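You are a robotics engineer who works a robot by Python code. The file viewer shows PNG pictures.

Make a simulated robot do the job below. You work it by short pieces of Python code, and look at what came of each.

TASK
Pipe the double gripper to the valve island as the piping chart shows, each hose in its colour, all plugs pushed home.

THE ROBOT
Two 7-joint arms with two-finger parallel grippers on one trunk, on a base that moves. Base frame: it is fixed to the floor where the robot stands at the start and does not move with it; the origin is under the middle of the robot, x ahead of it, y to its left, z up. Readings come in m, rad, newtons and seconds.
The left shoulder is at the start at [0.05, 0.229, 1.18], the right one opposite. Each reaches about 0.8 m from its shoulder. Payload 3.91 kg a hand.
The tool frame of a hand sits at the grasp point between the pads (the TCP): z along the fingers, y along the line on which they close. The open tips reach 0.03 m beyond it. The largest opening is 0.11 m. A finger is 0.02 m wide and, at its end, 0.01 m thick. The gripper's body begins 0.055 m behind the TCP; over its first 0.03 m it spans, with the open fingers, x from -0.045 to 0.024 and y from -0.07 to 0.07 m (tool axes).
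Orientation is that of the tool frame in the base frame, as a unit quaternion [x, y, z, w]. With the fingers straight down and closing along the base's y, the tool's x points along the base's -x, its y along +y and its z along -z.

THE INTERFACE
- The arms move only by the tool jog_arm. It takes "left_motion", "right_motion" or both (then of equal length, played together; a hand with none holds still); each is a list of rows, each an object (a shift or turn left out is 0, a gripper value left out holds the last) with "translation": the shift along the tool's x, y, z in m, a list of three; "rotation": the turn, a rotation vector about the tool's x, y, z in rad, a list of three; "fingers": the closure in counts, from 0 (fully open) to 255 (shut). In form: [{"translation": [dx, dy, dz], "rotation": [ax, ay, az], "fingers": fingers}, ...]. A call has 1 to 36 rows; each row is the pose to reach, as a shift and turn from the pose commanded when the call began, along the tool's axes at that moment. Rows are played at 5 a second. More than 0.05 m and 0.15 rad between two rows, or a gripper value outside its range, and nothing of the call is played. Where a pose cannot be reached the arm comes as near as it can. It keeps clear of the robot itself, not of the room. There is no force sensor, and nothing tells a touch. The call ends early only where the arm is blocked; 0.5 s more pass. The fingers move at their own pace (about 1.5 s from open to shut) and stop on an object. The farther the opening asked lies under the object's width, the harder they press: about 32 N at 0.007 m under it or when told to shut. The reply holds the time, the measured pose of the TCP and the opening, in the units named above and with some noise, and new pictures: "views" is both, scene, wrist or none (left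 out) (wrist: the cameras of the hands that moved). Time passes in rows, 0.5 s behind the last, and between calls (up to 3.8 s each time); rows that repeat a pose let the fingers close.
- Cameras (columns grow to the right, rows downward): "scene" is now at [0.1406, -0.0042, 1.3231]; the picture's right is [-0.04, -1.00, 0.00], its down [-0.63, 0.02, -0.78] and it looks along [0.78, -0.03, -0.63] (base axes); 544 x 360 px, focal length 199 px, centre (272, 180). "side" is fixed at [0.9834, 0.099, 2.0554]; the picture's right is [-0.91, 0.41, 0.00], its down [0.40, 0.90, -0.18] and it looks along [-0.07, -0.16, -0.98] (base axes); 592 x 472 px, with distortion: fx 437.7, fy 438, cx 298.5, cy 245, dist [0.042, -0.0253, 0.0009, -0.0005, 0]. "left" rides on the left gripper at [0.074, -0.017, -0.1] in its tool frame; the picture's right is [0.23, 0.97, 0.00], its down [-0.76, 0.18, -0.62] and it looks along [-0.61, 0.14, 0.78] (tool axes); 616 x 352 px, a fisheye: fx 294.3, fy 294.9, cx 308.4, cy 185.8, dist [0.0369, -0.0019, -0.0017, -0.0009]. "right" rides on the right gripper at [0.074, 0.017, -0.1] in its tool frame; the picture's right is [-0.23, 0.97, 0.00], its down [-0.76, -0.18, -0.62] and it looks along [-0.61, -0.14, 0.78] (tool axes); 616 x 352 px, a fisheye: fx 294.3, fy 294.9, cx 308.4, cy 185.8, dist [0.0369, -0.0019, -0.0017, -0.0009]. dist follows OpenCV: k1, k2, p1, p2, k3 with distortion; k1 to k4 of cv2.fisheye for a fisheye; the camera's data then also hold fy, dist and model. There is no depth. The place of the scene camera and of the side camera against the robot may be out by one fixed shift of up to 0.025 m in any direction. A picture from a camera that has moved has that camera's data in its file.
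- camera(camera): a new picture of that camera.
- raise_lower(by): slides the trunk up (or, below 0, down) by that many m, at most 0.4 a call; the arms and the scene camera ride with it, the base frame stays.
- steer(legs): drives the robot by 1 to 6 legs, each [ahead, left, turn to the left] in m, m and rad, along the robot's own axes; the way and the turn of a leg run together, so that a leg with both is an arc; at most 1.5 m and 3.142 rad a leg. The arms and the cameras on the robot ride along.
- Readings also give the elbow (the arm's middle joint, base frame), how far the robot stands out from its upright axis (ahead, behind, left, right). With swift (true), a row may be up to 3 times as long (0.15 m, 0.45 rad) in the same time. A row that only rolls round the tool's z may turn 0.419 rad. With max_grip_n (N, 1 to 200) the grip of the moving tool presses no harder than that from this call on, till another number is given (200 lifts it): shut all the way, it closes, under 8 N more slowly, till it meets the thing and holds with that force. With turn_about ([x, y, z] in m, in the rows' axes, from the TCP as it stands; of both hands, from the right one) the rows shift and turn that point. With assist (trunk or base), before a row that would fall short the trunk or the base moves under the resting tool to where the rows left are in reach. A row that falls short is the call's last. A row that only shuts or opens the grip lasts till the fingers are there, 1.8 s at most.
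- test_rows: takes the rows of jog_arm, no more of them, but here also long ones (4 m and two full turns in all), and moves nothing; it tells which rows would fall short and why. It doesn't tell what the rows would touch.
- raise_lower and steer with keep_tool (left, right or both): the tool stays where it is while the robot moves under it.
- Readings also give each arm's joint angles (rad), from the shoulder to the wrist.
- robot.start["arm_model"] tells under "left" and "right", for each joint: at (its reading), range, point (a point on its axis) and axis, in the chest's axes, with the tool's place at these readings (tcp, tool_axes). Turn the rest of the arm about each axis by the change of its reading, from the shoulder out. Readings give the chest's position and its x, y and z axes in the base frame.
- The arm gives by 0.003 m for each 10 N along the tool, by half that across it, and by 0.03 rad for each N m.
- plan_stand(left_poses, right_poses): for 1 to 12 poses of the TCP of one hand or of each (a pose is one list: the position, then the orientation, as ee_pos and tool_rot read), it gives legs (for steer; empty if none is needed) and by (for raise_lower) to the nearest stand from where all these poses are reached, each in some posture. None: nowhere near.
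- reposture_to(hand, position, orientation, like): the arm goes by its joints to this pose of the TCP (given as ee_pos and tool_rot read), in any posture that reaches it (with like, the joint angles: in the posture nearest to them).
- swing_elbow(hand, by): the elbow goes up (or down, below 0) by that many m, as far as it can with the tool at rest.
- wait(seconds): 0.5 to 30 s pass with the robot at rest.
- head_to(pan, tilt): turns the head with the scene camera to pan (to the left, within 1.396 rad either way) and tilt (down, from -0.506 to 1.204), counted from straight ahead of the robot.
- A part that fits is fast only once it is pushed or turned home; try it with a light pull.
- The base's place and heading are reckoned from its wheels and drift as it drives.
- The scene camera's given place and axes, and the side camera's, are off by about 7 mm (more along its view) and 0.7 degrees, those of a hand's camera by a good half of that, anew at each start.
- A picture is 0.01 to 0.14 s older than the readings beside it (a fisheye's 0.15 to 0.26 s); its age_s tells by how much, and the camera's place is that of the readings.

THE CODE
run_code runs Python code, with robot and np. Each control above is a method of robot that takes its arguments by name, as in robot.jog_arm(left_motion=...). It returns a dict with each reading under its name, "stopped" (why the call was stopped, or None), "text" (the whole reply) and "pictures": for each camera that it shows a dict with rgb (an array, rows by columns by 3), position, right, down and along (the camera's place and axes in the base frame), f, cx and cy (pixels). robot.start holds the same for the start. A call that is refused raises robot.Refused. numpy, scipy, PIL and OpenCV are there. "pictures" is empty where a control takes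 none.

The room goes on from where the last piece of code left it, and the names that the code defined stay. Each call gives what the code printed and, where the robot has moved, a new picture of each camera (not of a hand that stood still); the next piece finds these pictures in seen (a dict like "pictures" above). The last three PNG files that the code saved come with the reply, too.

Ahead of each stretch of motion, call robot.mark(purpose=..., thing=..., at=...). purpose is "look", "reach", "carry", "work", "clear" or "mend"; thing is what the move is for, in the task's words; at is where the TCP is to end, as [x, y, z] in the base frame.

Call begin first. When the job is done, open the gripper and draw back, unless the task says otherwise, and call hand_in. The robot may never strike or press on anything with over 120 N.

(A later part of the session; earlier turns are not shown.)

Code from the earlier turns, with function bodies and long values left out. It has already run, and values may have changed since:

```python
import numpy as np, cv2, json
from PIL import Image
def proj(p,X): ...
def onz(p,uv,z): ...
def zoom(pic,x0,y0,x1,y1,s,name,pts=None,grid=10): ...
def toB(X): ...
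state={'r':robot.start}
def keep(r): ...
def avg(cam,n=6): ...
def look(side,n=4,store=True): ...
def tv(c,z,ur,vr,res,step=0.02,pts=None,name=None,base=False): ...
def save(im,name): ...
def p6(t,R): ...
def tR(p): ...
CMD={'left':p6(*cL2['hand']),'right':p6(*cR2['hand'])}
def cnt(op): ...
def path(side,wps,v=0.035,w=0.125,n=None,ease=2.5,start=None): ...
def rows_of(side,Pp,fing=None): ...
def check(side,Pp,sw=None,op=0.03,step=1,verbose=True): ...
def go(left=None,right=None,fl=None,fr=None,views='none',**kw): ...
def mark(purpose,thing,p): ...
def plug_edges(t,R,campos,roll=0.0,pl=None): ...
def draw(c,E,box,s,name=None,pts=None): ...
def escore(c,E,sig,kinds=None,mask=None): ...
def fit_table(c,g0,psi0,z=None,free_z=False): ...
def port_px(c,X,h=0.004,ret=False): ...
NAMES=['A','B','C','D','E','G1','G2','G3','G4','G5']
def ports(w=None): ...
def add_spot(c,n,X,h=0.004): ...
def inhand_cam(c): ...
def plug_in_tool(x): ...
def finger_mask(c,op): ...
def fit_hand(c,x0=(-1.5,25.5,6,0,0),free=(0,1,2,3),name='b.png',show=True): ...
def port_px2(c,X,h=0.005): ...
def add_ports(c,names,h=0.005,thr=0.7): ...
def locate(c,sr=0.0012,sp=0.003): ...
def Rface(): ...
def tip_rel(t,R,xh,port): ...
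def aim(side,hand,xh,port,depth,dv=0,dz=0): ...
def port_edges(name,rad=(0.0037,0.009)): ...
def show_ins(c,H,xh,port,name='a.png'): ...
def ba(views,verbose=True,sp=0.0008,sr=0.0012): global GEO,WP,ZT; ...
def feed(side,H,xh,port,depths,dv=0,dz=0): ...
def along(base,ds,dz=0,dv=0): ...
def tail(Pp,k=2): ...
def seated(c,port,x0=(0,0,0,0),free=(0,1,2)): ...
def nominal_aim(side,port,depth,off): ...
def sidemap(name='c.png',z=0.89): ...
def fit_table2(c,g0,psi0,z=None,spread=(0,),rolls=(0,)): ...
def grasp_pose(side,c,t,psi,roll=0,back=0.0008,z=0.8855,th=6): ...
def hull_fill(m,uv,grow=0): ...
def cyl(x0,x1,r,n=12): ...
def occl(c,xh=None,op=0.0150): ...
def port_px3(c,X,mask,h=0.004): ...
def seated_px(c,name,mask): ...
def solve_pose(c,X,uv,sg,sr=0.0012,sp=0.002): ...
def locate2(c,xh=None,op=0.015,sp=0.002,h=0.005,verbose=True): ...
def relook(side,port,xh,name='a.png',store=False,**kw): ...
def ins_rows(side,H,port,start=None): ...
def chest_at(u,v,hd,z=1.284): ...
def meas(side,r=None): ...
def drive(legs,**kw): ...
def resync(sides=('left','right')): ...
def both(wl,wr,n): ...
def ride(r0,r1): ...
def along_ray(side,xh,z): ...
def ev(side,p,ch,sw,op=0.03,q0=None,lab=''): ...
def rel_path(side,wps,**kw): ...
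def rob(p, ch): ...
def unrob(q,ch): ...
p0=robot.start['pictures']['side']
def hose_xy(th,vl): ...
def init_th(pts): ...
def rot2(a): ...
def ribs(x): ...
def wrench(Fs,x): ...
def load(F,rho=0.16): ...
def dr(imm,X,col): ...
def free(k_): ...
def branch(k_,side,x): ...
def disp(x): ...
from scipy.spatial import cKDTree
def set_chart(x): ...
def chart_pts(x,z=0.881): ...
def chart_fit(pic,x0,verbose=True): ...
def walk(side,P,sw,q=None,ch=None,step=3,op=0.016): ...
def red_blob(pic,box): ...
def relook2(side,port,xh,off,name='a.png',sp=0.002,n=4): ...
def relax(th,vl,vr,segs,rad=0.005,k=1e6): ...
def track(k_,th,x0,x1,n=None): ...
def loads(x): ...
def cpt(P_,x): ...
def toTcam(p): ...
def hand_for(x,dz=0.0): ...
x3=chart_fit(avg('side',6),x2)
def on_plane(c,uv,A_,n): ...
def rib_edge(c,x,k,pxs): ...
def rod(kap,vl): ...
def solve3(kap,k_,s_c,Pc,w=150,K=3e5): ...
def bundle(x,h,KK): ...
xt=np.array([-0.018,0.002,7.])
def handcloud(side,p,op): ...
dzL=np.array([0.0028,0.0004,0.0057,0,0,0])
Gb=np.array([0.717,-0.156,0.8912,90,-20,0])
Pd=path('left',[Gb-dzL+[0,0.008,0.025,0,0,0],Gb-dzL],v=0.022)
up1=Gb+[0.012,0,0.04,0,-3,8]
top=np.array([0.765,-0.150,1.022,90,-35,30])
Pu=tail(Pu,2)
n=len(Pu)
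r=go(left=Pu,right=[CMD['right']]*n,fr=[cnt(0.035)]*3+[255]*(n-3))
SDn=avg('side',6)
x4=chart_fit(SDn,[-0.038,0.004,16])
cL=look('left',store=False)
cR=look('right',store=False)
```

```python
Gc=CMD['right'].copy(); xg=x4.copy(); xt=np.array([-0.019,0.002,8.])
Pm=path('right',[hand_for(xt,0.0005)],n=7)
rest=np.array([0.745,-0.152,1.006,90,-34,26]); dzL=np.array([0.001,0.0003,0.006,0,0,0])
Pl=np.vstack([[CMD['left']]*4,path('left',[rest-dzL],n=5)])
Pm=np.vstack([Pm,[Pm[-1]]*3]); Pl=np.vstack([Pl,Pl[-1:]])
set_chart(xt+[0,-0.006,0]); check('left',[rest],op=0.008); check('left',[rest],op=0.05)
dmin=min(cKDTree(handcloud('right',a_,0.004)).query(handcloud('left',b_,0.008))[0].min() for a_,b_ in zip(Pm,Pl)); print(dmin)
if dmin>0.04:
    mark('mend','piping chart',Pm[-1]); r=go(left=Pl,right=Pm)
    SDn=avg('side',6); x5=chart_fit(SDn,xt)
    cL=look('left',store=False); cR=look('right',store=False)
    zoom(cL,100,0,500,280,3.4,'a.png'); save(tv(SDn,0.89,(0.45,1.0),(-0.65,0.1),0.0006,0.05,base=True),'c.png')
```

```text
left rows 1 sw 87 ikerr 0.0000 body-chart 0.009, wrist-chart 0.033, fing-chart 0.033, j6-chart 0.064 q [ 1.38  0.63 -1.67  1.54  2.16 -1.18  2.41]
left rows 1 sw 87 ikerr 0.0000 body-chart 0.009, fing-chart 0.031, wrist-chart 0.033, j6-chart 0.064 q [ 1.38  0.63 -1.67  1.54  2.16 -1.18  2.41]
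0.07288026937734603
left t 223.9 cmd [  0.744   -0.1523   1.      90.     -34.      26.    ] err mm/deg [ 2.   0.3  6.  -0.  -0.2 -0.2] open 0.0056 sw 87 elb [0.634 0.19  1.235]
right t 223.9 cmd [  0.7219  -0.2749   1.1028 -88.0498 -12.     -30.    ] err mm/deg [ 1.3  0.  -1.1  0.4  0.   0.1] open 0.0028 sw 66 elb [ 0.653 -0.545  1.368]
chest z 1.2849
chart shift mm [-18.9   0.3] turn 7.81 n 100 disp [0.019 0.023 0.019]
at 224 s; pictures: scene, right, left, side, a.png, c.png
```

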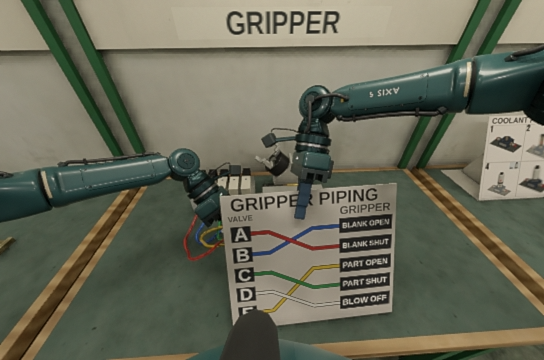

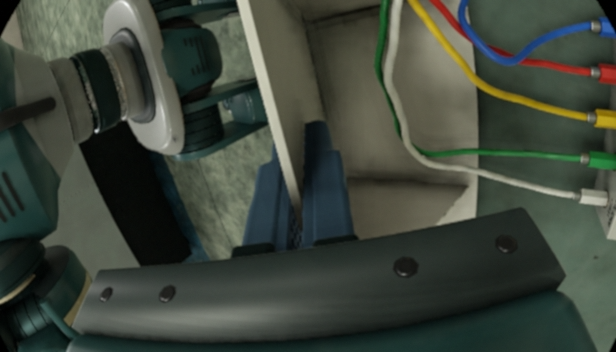

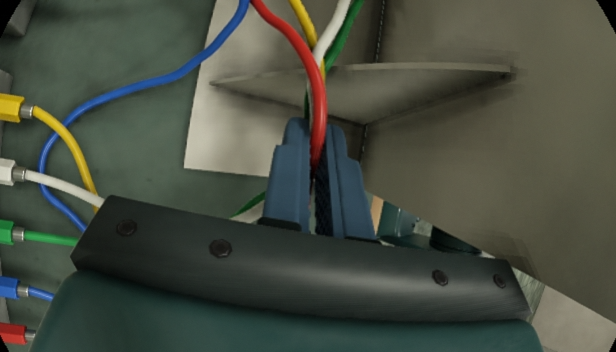

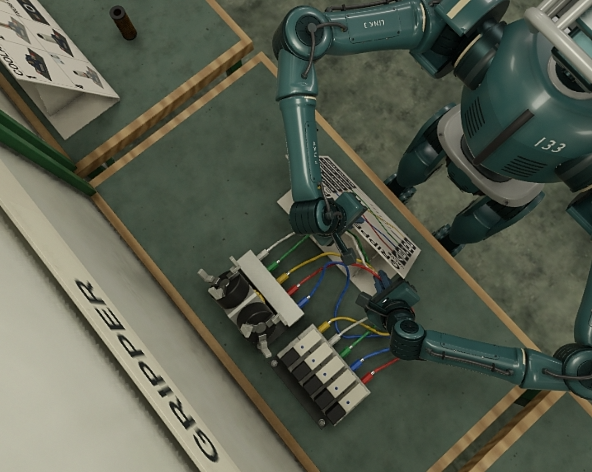

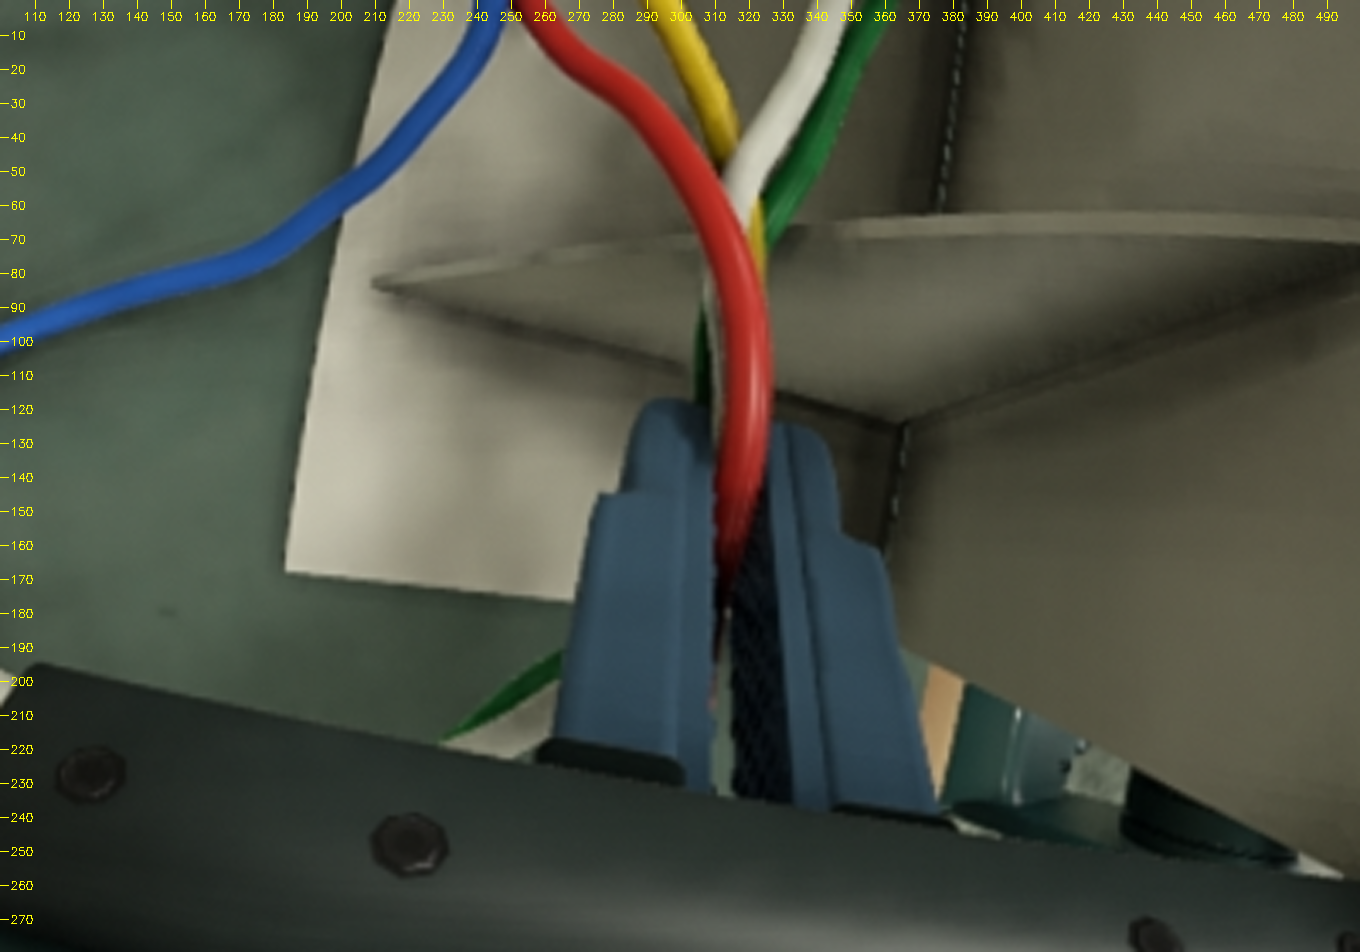

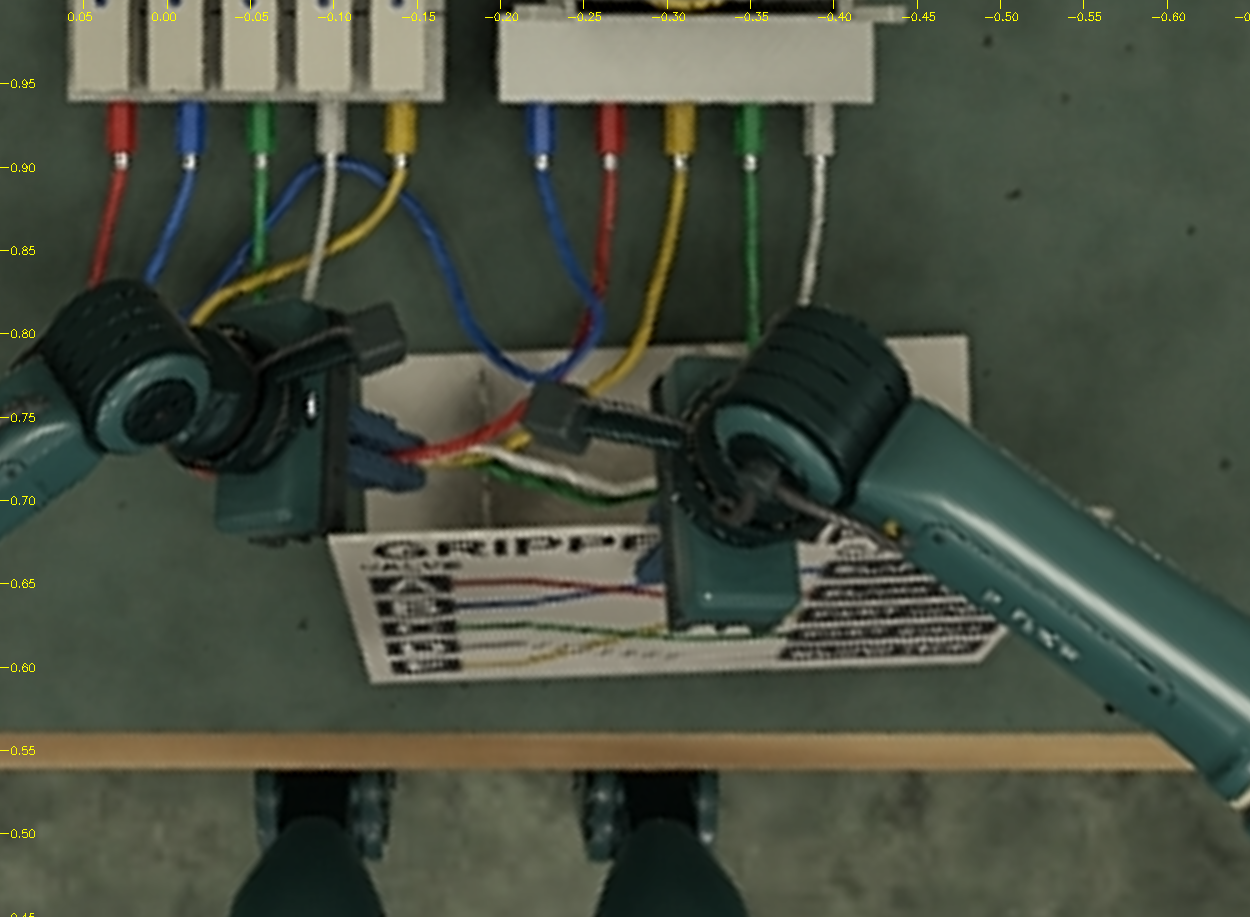

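```python
b=CMD['left'].copy(); zb=-tR(b)[1][:,2]
w1=b.copy(); w1[:3]+=zb*0.06; w2=b.copy(); w2[:3]+=zb*0.10+[0,0.03,0]
P=np.vstack([[b]*3,path('left',[w1,w2,[0.76,0.08,1.11,62,-14,10],[0.68,0.23,1.10,35,0,0]],v=0.04,w=0.135)])
set_chart(x5+[0,-0.006,0]); check('left',P+dzL,op=0.045); print(robot.test_rows(left_motion=rows_of('left',P))['text'])
mark('clear','hose loops',P[-1]); r=go(left=P,fl=[cnt(0.04)]*9+[0]*30)
SDn=avg('side',6); x6=chart_fit(SDn,x5); save(tv(SDn,0.89,(0.45,1.0),(-0.65,0.1),0.0006,0.05,base=True),'c.png')
cR=look('right',store=False); zoom(cR,200,0,616,270,3.2,'b.png'); scn=avg('scene',4); zoom(scn,160,160,330,310,7,'a.png')
```

```text
left rows 19 sw 87 ikerr 0.0003 body-chart 0.009, fing-chart 0.033, wrist-chart 0.034, j6-chart 0.065 q [ 2.66  1.53 -2.57  1.98  1.64 -1.65  1.03]
every row is in reach
left t 228.6 cmd [ 0.68  0.23  1.1  35.    0.    0.  ] err mm/deg [ 1.7  0.2  4.  -0.1  0.   0.1] open 0.11 sw 94 elb [0.401 0.335 1.287]
chest z 1.2849
chart shift mm [-19.3  -0.6] turn 8.06 n 96 disp [0.019 0.024 0.02 ]
at 229 s; pictures: scene, left, side, c.png, b.png, a.png
```

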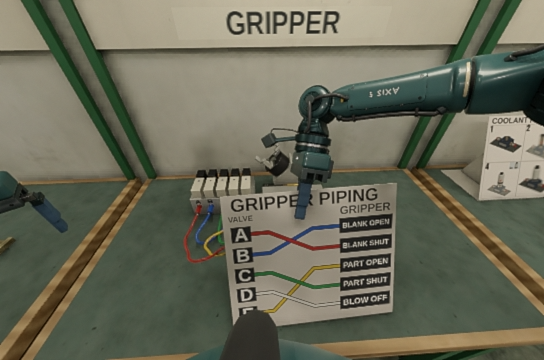

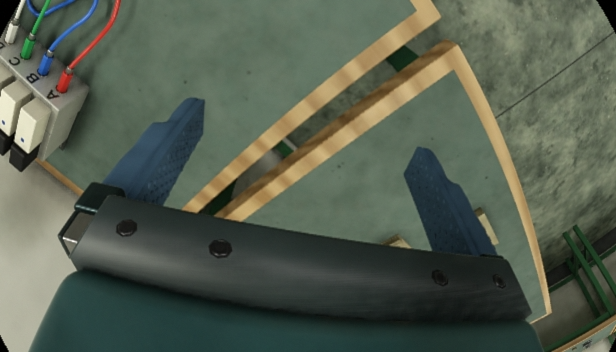

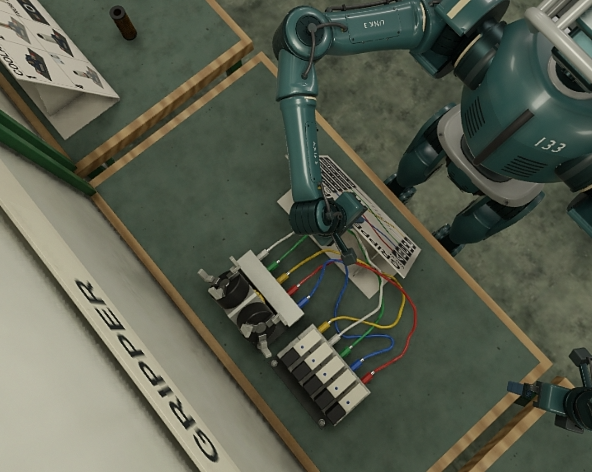

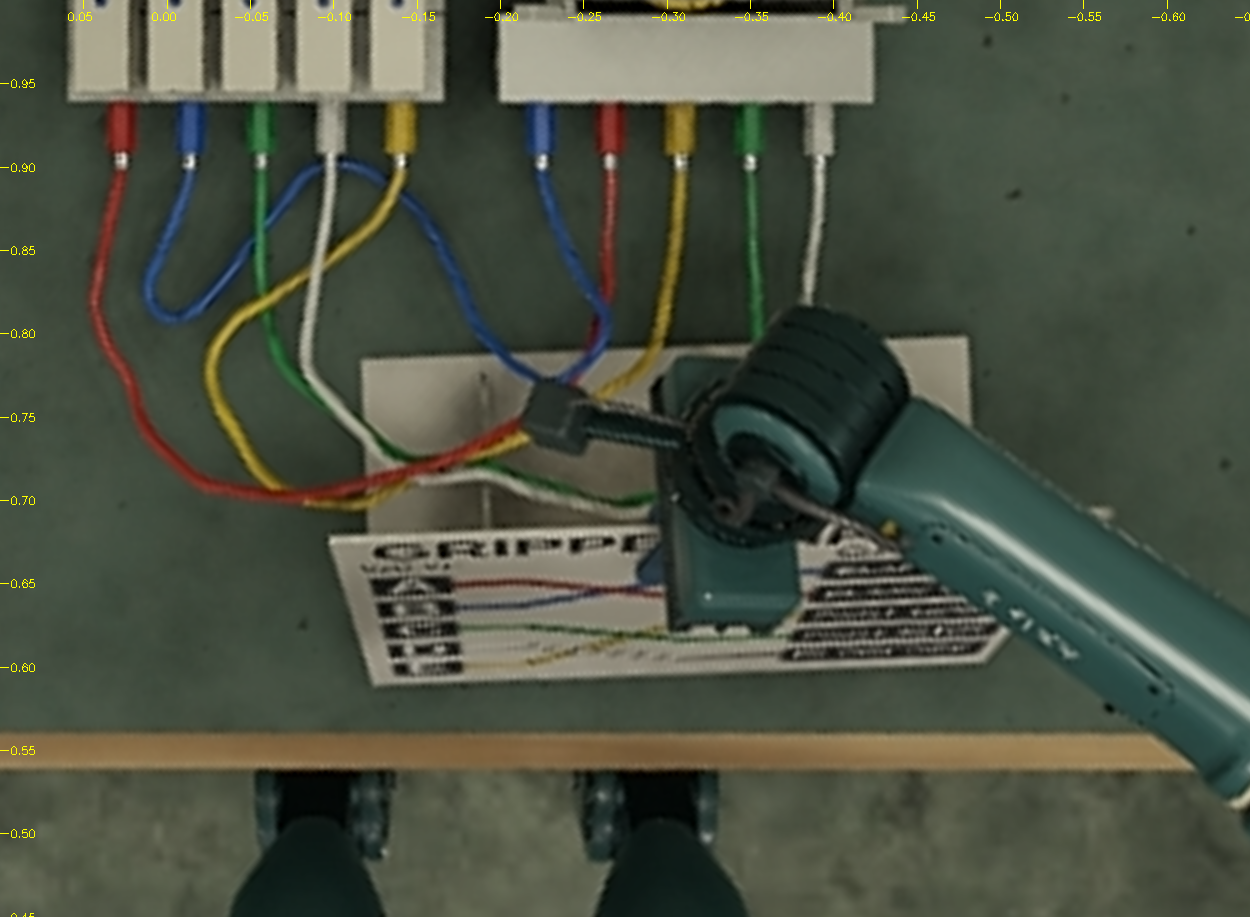

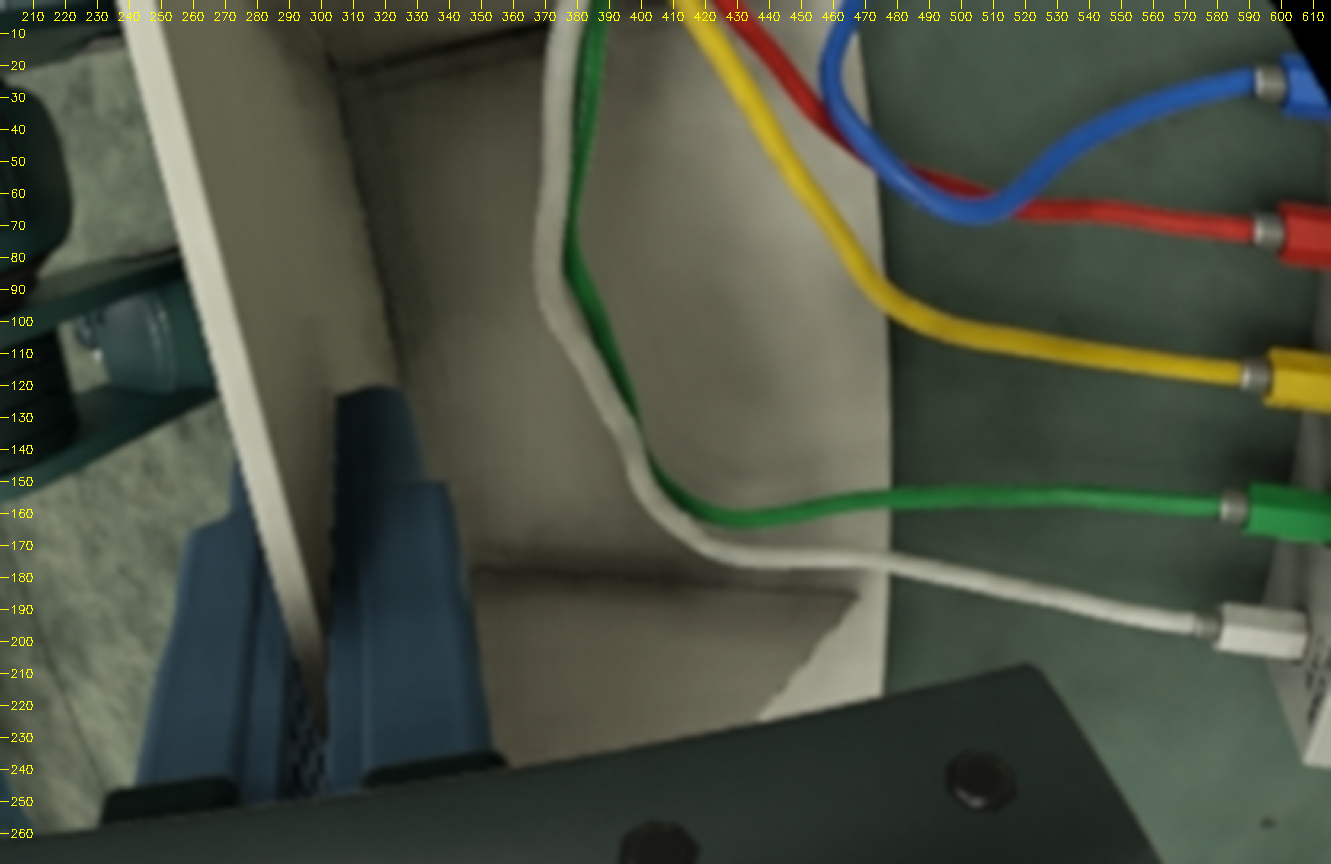

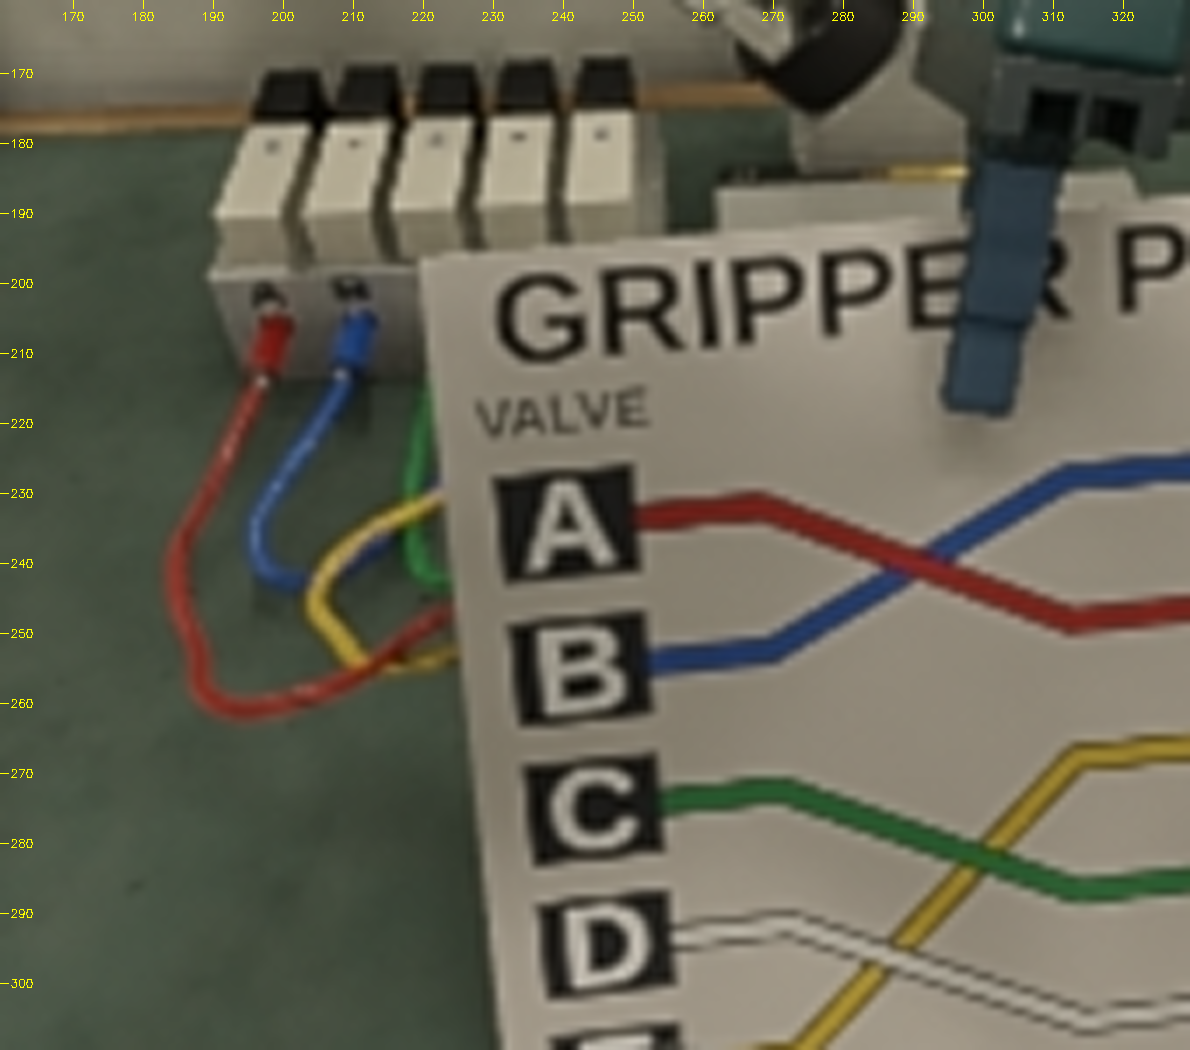

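```python
hold=CMD['right']+[0,0,-0.0005,0,0,0]
mark('clear','piping chart',hold); r=go(right=[hold]*3,fr=cnt(0.04))
x7=chart_fit(avg('side',6),x6)
r=keep(robot.wait(seconds=5)); SDa=avg('side',8); x8=chart_fit(SDa,x7)
```

```text
right t 229.8 cmd [  0.7219  -0.2749   1.1024 -88.0498 -12.     -30.    ] err mm/deg [ 0.9 -0.2 -0.6  0.4  0.   0.1] open 0.0398 sw 66 elb [ 0.657 -0.545  1.364]
chest z 1.2849
chart shift mm [-31.2  -0.5] turn 10.61 n 94 disp [0.031 0.036 0.032]
chart shift mm [-31.2  -0.5] turn 10.58 n 97 disp [0.031 0.036 0.032]
at 235 s; pictures: scene, right, side
```

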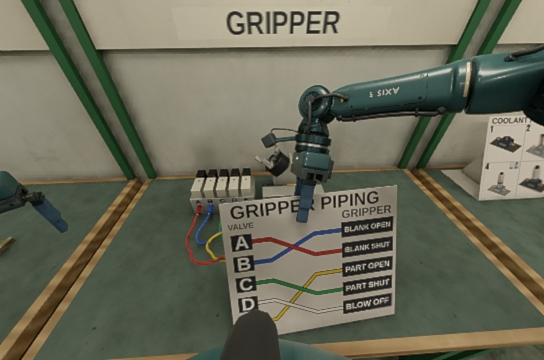

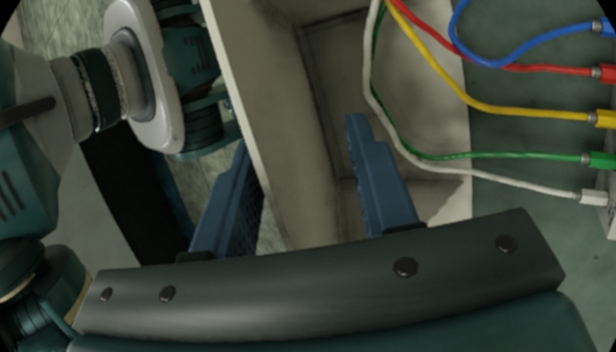

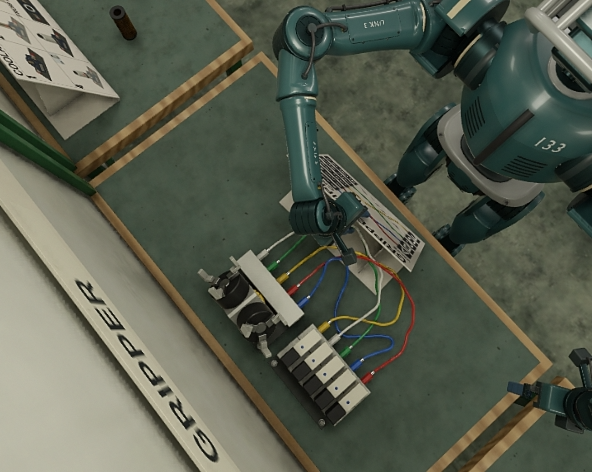

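```python
cR=look('right',n=6,store=False); q_=inhand_cam(cR)
zoom(cR,170,0,430,270,4.5,'a.png'); save(tv(SDa,0.89,(0.45,1.0),(-0.65,0.1),0.0006,0.05,base=True),'c.png')
g=cR['rgb'].astype(float).mean(2); tH,RH=cR['hand']
for y in(20,60,100,130,160,190):
    row=g[y,190:300]; j=np.argmax(cv2.GaussianBlur(row[None],(0,0),2.0)[0]); X=onz(cR,np.array([190.+j,y]),1.146); print(y,190+j,np.round(RH.T@(X-tH)*1e3,1))
for x_ in(x6,x8):
    A_=cpt([0.786,-0.125,1.147],x_);B_=cpt([0.748,-0.49,1.147],x_); a_=RH.T@(A_-tH); b_=RH.T@(B_-tH); f_=a_[0]/(a_[0]-b_[0]); print(np.round((a_+(b_-a_)*f_)*1e3,1))
```

```text
20 210 [ 66.4 -12.3  -5.1]
60 222 [ 54.  -11.9  -7.9]
100 236 [ 41.7 -11.  -11.1]
130 246 [ 32.2 -10.7 -13.3]
160 256 [ 22.3 -10.4 -15.5]
190 267 [ 11.7  -9.8 -18.1]
[  0.   -0.9 -27. ]
[  0.  -11.7 -20.6]
at 235 s; pictures: a.png, c.png
```

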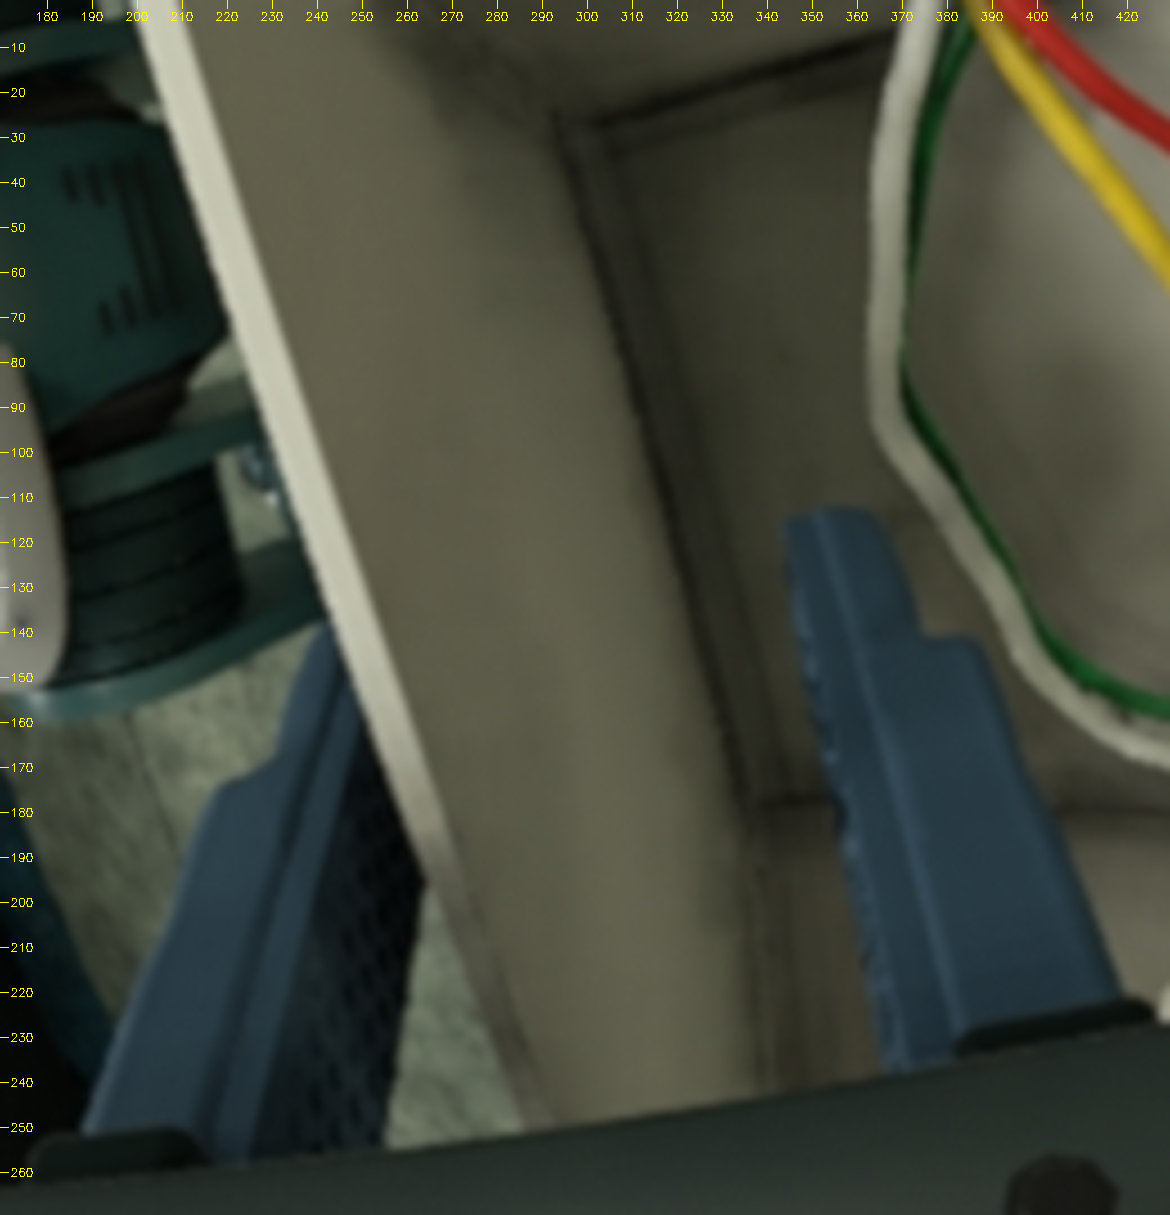

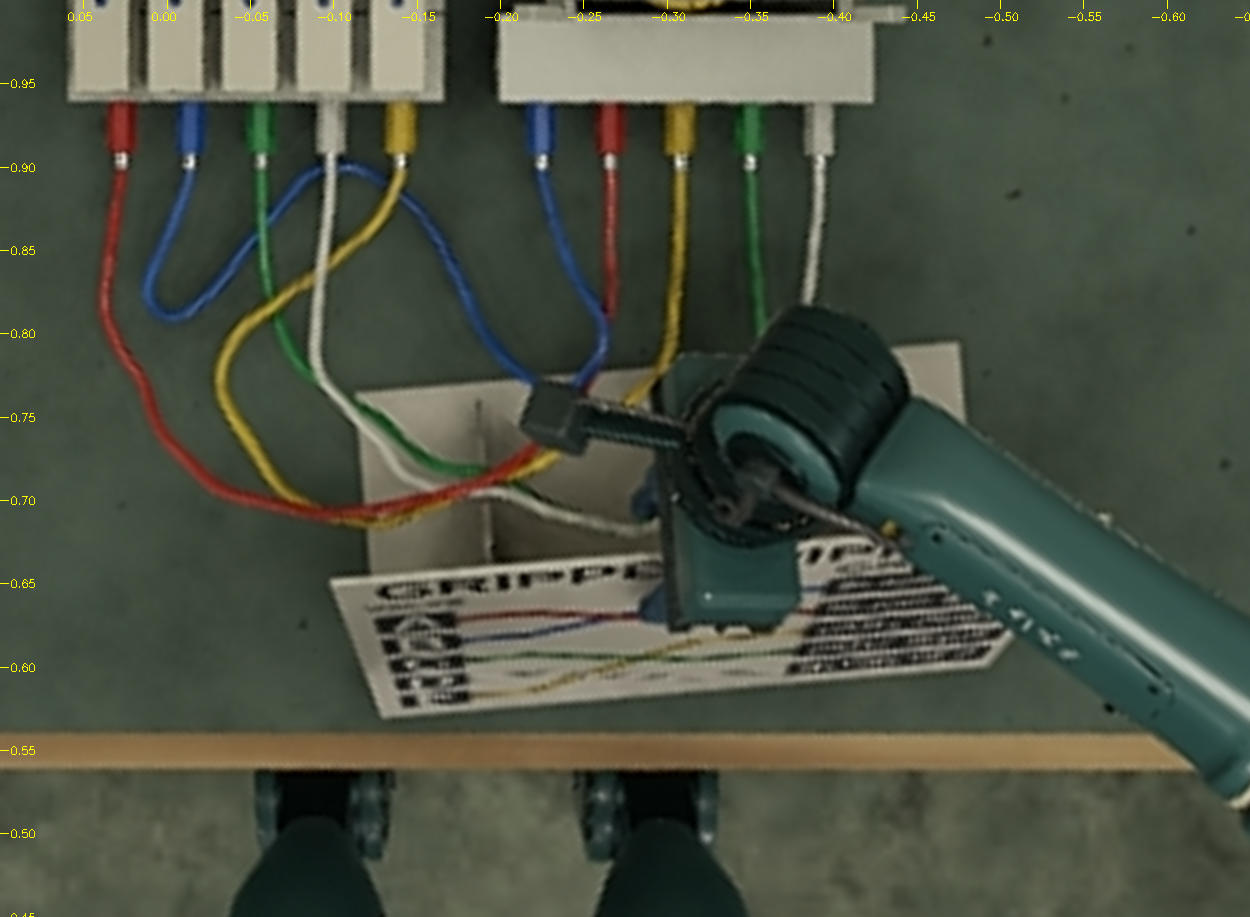

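```python
b=CMD['right'].copy(); zb=-tR(b)[1][:,2]; yb=tR(b)[1][:,1]
w1=b.copy(); w1[:3]+=zb*0.05-yb*0.004; w2=b.copy(); w2[:3]+=zb*0.095-yb*0.004
P=path('right',[w1,w2,[0.76,-0.42,1.25,-70,-8,-20],[0.66,-0.64,1.21,-45,0,0]],v=0.04,w=0.135)
set_chart(x8); check('right',P,op=0.04); check('right',P[7:],op=0.11); print(robot.test_rows(right_motion=rows_of('right',P))['text'])
mark('clear','piping chart',P[-1]); r=go(right=P,fr=[cnt(0.04)]*6+[0]*30)
SDb=avg('side',10); x9=chart_fit(SDb,x8)
r=keep(robot.wait(seconds=25)); SDc=avg('side',10); x10=chart_fit(SDc,x9)
A_=tv(SDb,0.89,(0.55,1.0),(-0.55,0.1),0.0009,0.05,base=True); B_=tv(SDc,0.89,(0.55,1.0),(-0.55,0.1),0.0009,0.05,base=True)
Image.fromarray(np.vstack([np.hstack([A_,B_]),np.hstack([np.clip(np.abs(A_.astype(int)-B_)*5,0,255).astype(np.uint8),tv(p0,0.89,(0.55,1.0),(-0.55,0.1),0.0009,0.05,base=True)])])).save('a.png')
save(tv(SDc,0.92,(0.87,0.97),(-0.42,0.06),0.00033,0.02,base=True),'b.png')
```

```text
right rows 15 sw 66 ikerr 0.0021 fing-chart 0.010, body-chart 0.031, wrist-chart 0.050, cam-chart 0.087 q [ 2.97  1.5  -2.55  1.94 -1.34  1.94 -1.91]
right rows 8 sw 66 ikerr 0.0021 fing-chart 0.089, body-chart 0.168, wrist-chart 0.191, cam-chart 0.203 q [ 2.97  1.5  -2.55  1.94 -1.34  1.94 -1.91]
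every row is in reach
right t 238.2 cmd [  0.66  -0.64   1.21 -45.     0.     0.  ] err mm/deg [ 3.4 -0.1  0.9  0.4  0.2 -0.2] open 0.1099 sw 104 elb [ 0.408 -0.739  1.304]
chest z 1.2855
chart shift mm [-30.9  -0.3] turn 10.68 n 119 disp [0.031 0.036 0.031]
chart shift mm [-30.9  -0.3] turn 10.67 n 120 disp [0.031 0.036 0.031]
at 263 s; pictures: scene, right, side, a.png, b.png
```

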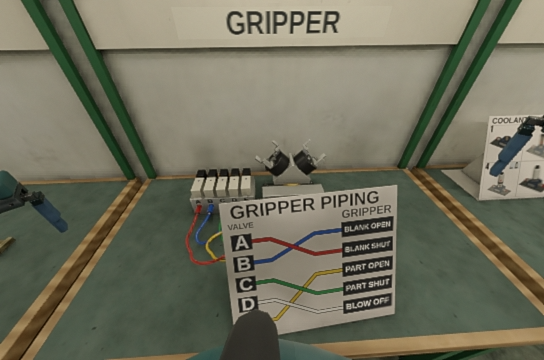

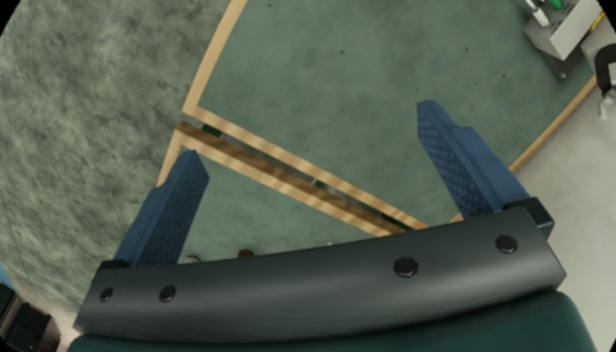

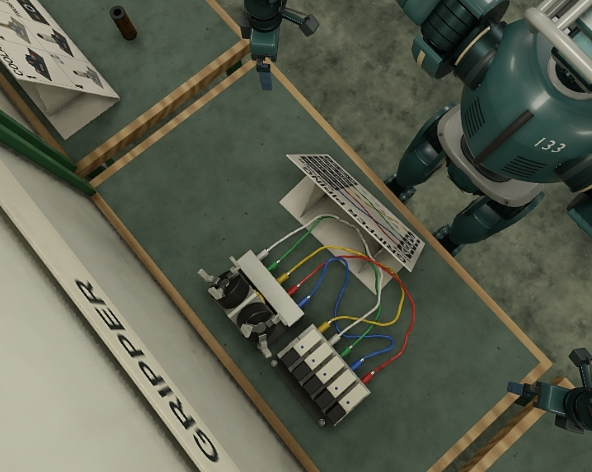

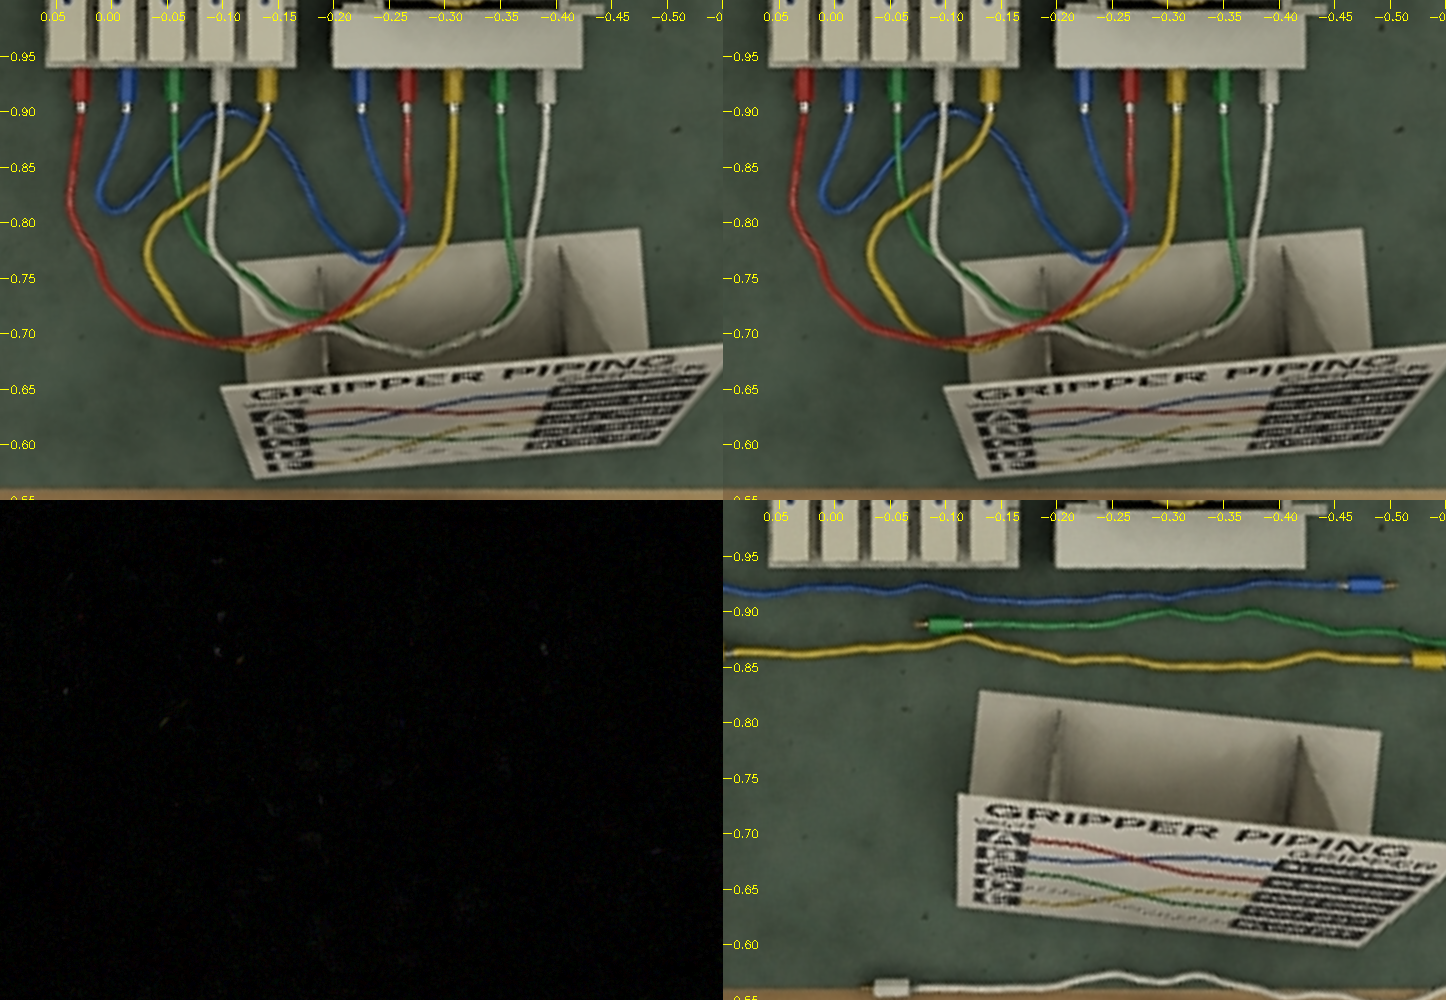

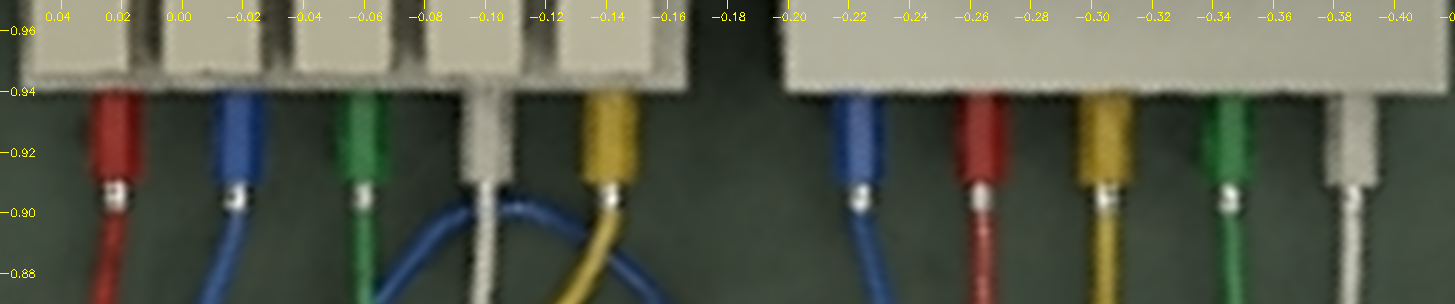

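```python
from scipy.ndimage import map_coordinates
im_=SDc['rgb'].astype(float); out=[]
for n_,P_ in zip(NAMES,ports()):
    vs_=P_[1]+np.linspace(-0.012,0.012,49); us_=P_[0]+np.linspace(-0.045,-0.02,101)
    U_,V_=np.meshgrid(us_,vs_,indexing='ij'); uv=proj(SDc,toB(np.c_[U_.ravel(),V_.ravel(),np.full(U_.size,0.925)]))
    ch_=np.stack([map_coordinates(im_[...,k],[uv[:,1],uv[:,0]],order=3) for k in range(3)],-1).reshape(101,49,3)
    g=ch_.min(2); w=np.maximum(g-0.8*g.max(),0); out.append((n_,round(float((w*U_).sum()/w.sum())*1e3,1)))
print('collar glint u (mm)',out)
Image.fromarray(np.hstack([p0['rgb'],SDc['rgb']]).repeat(1,0)).resize((1480,590)).save('a.png')
cl_=look('left',n=4,store=False); zoom(cl_,0,0,140,130,8,'b.png')
print(state['r']['left_opening'],state['r']['right_opening'])
```

```text
collar glint u (mm) [('A', 906.3), ('B', 904.6), ('C', 905.6), ('D', 904.9), ('E', 904.8), ('G1', 904.8), ('G2', 905.5), ('G3', 904.6), ('G4', 906.3), ('G5', 905.1)]
0.11 0.1099
at 263 s; pictures: a.png, b.png
```

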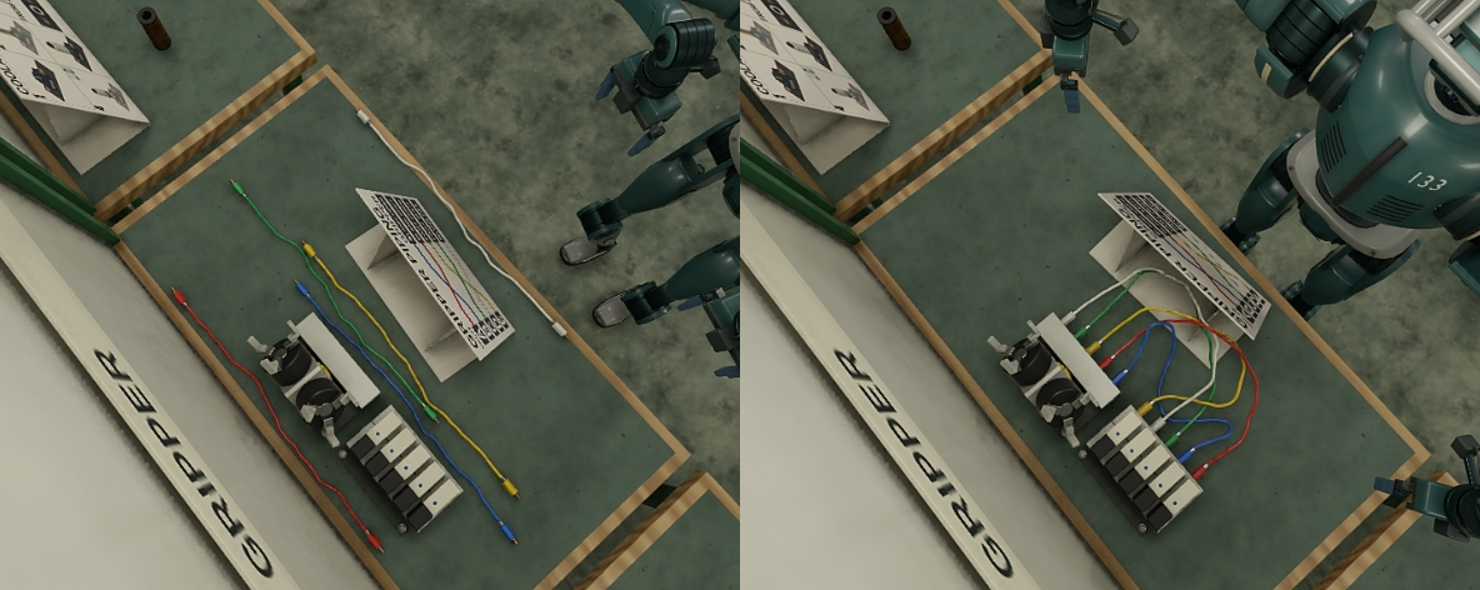

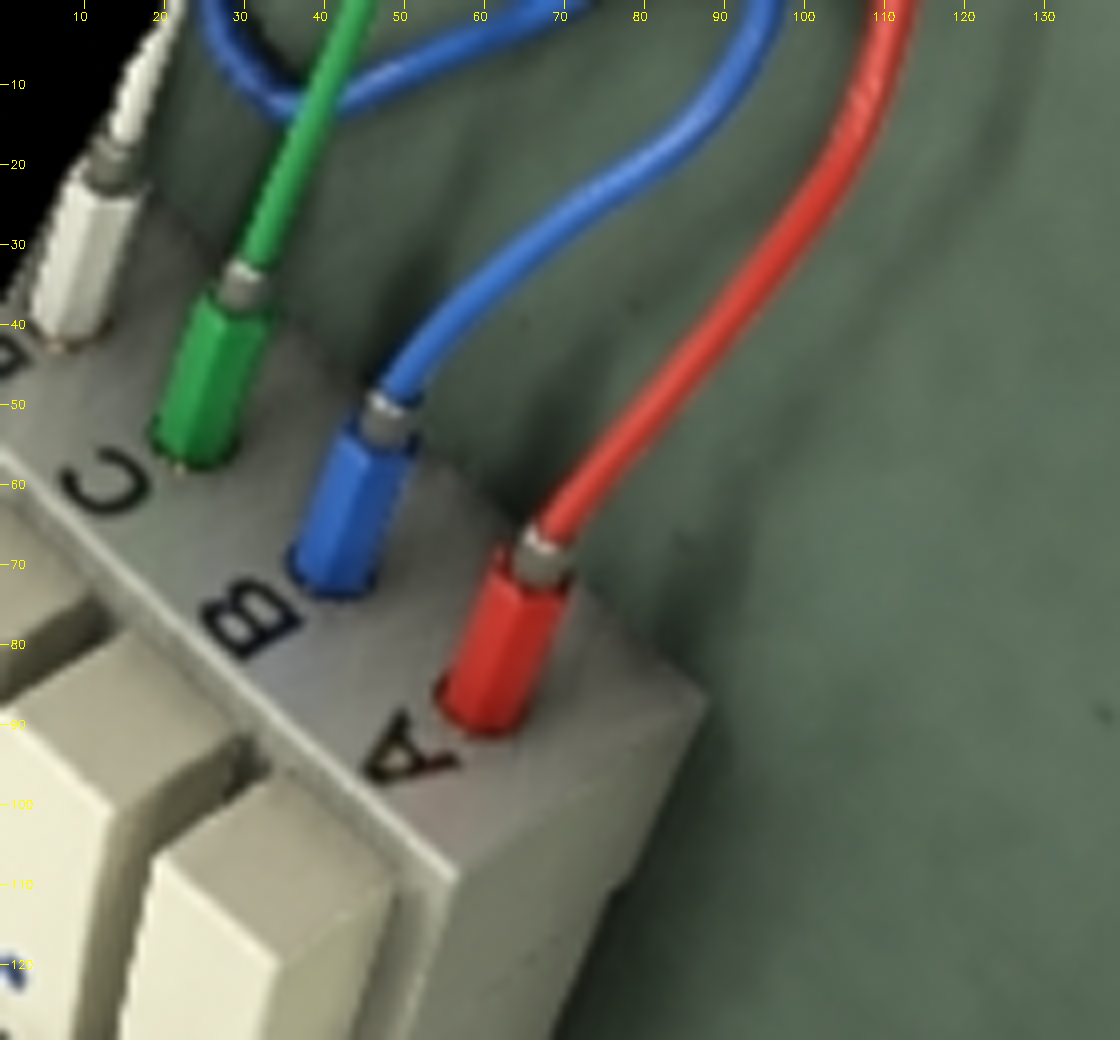

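Request:
hand_in()

```text
Handed in.
```

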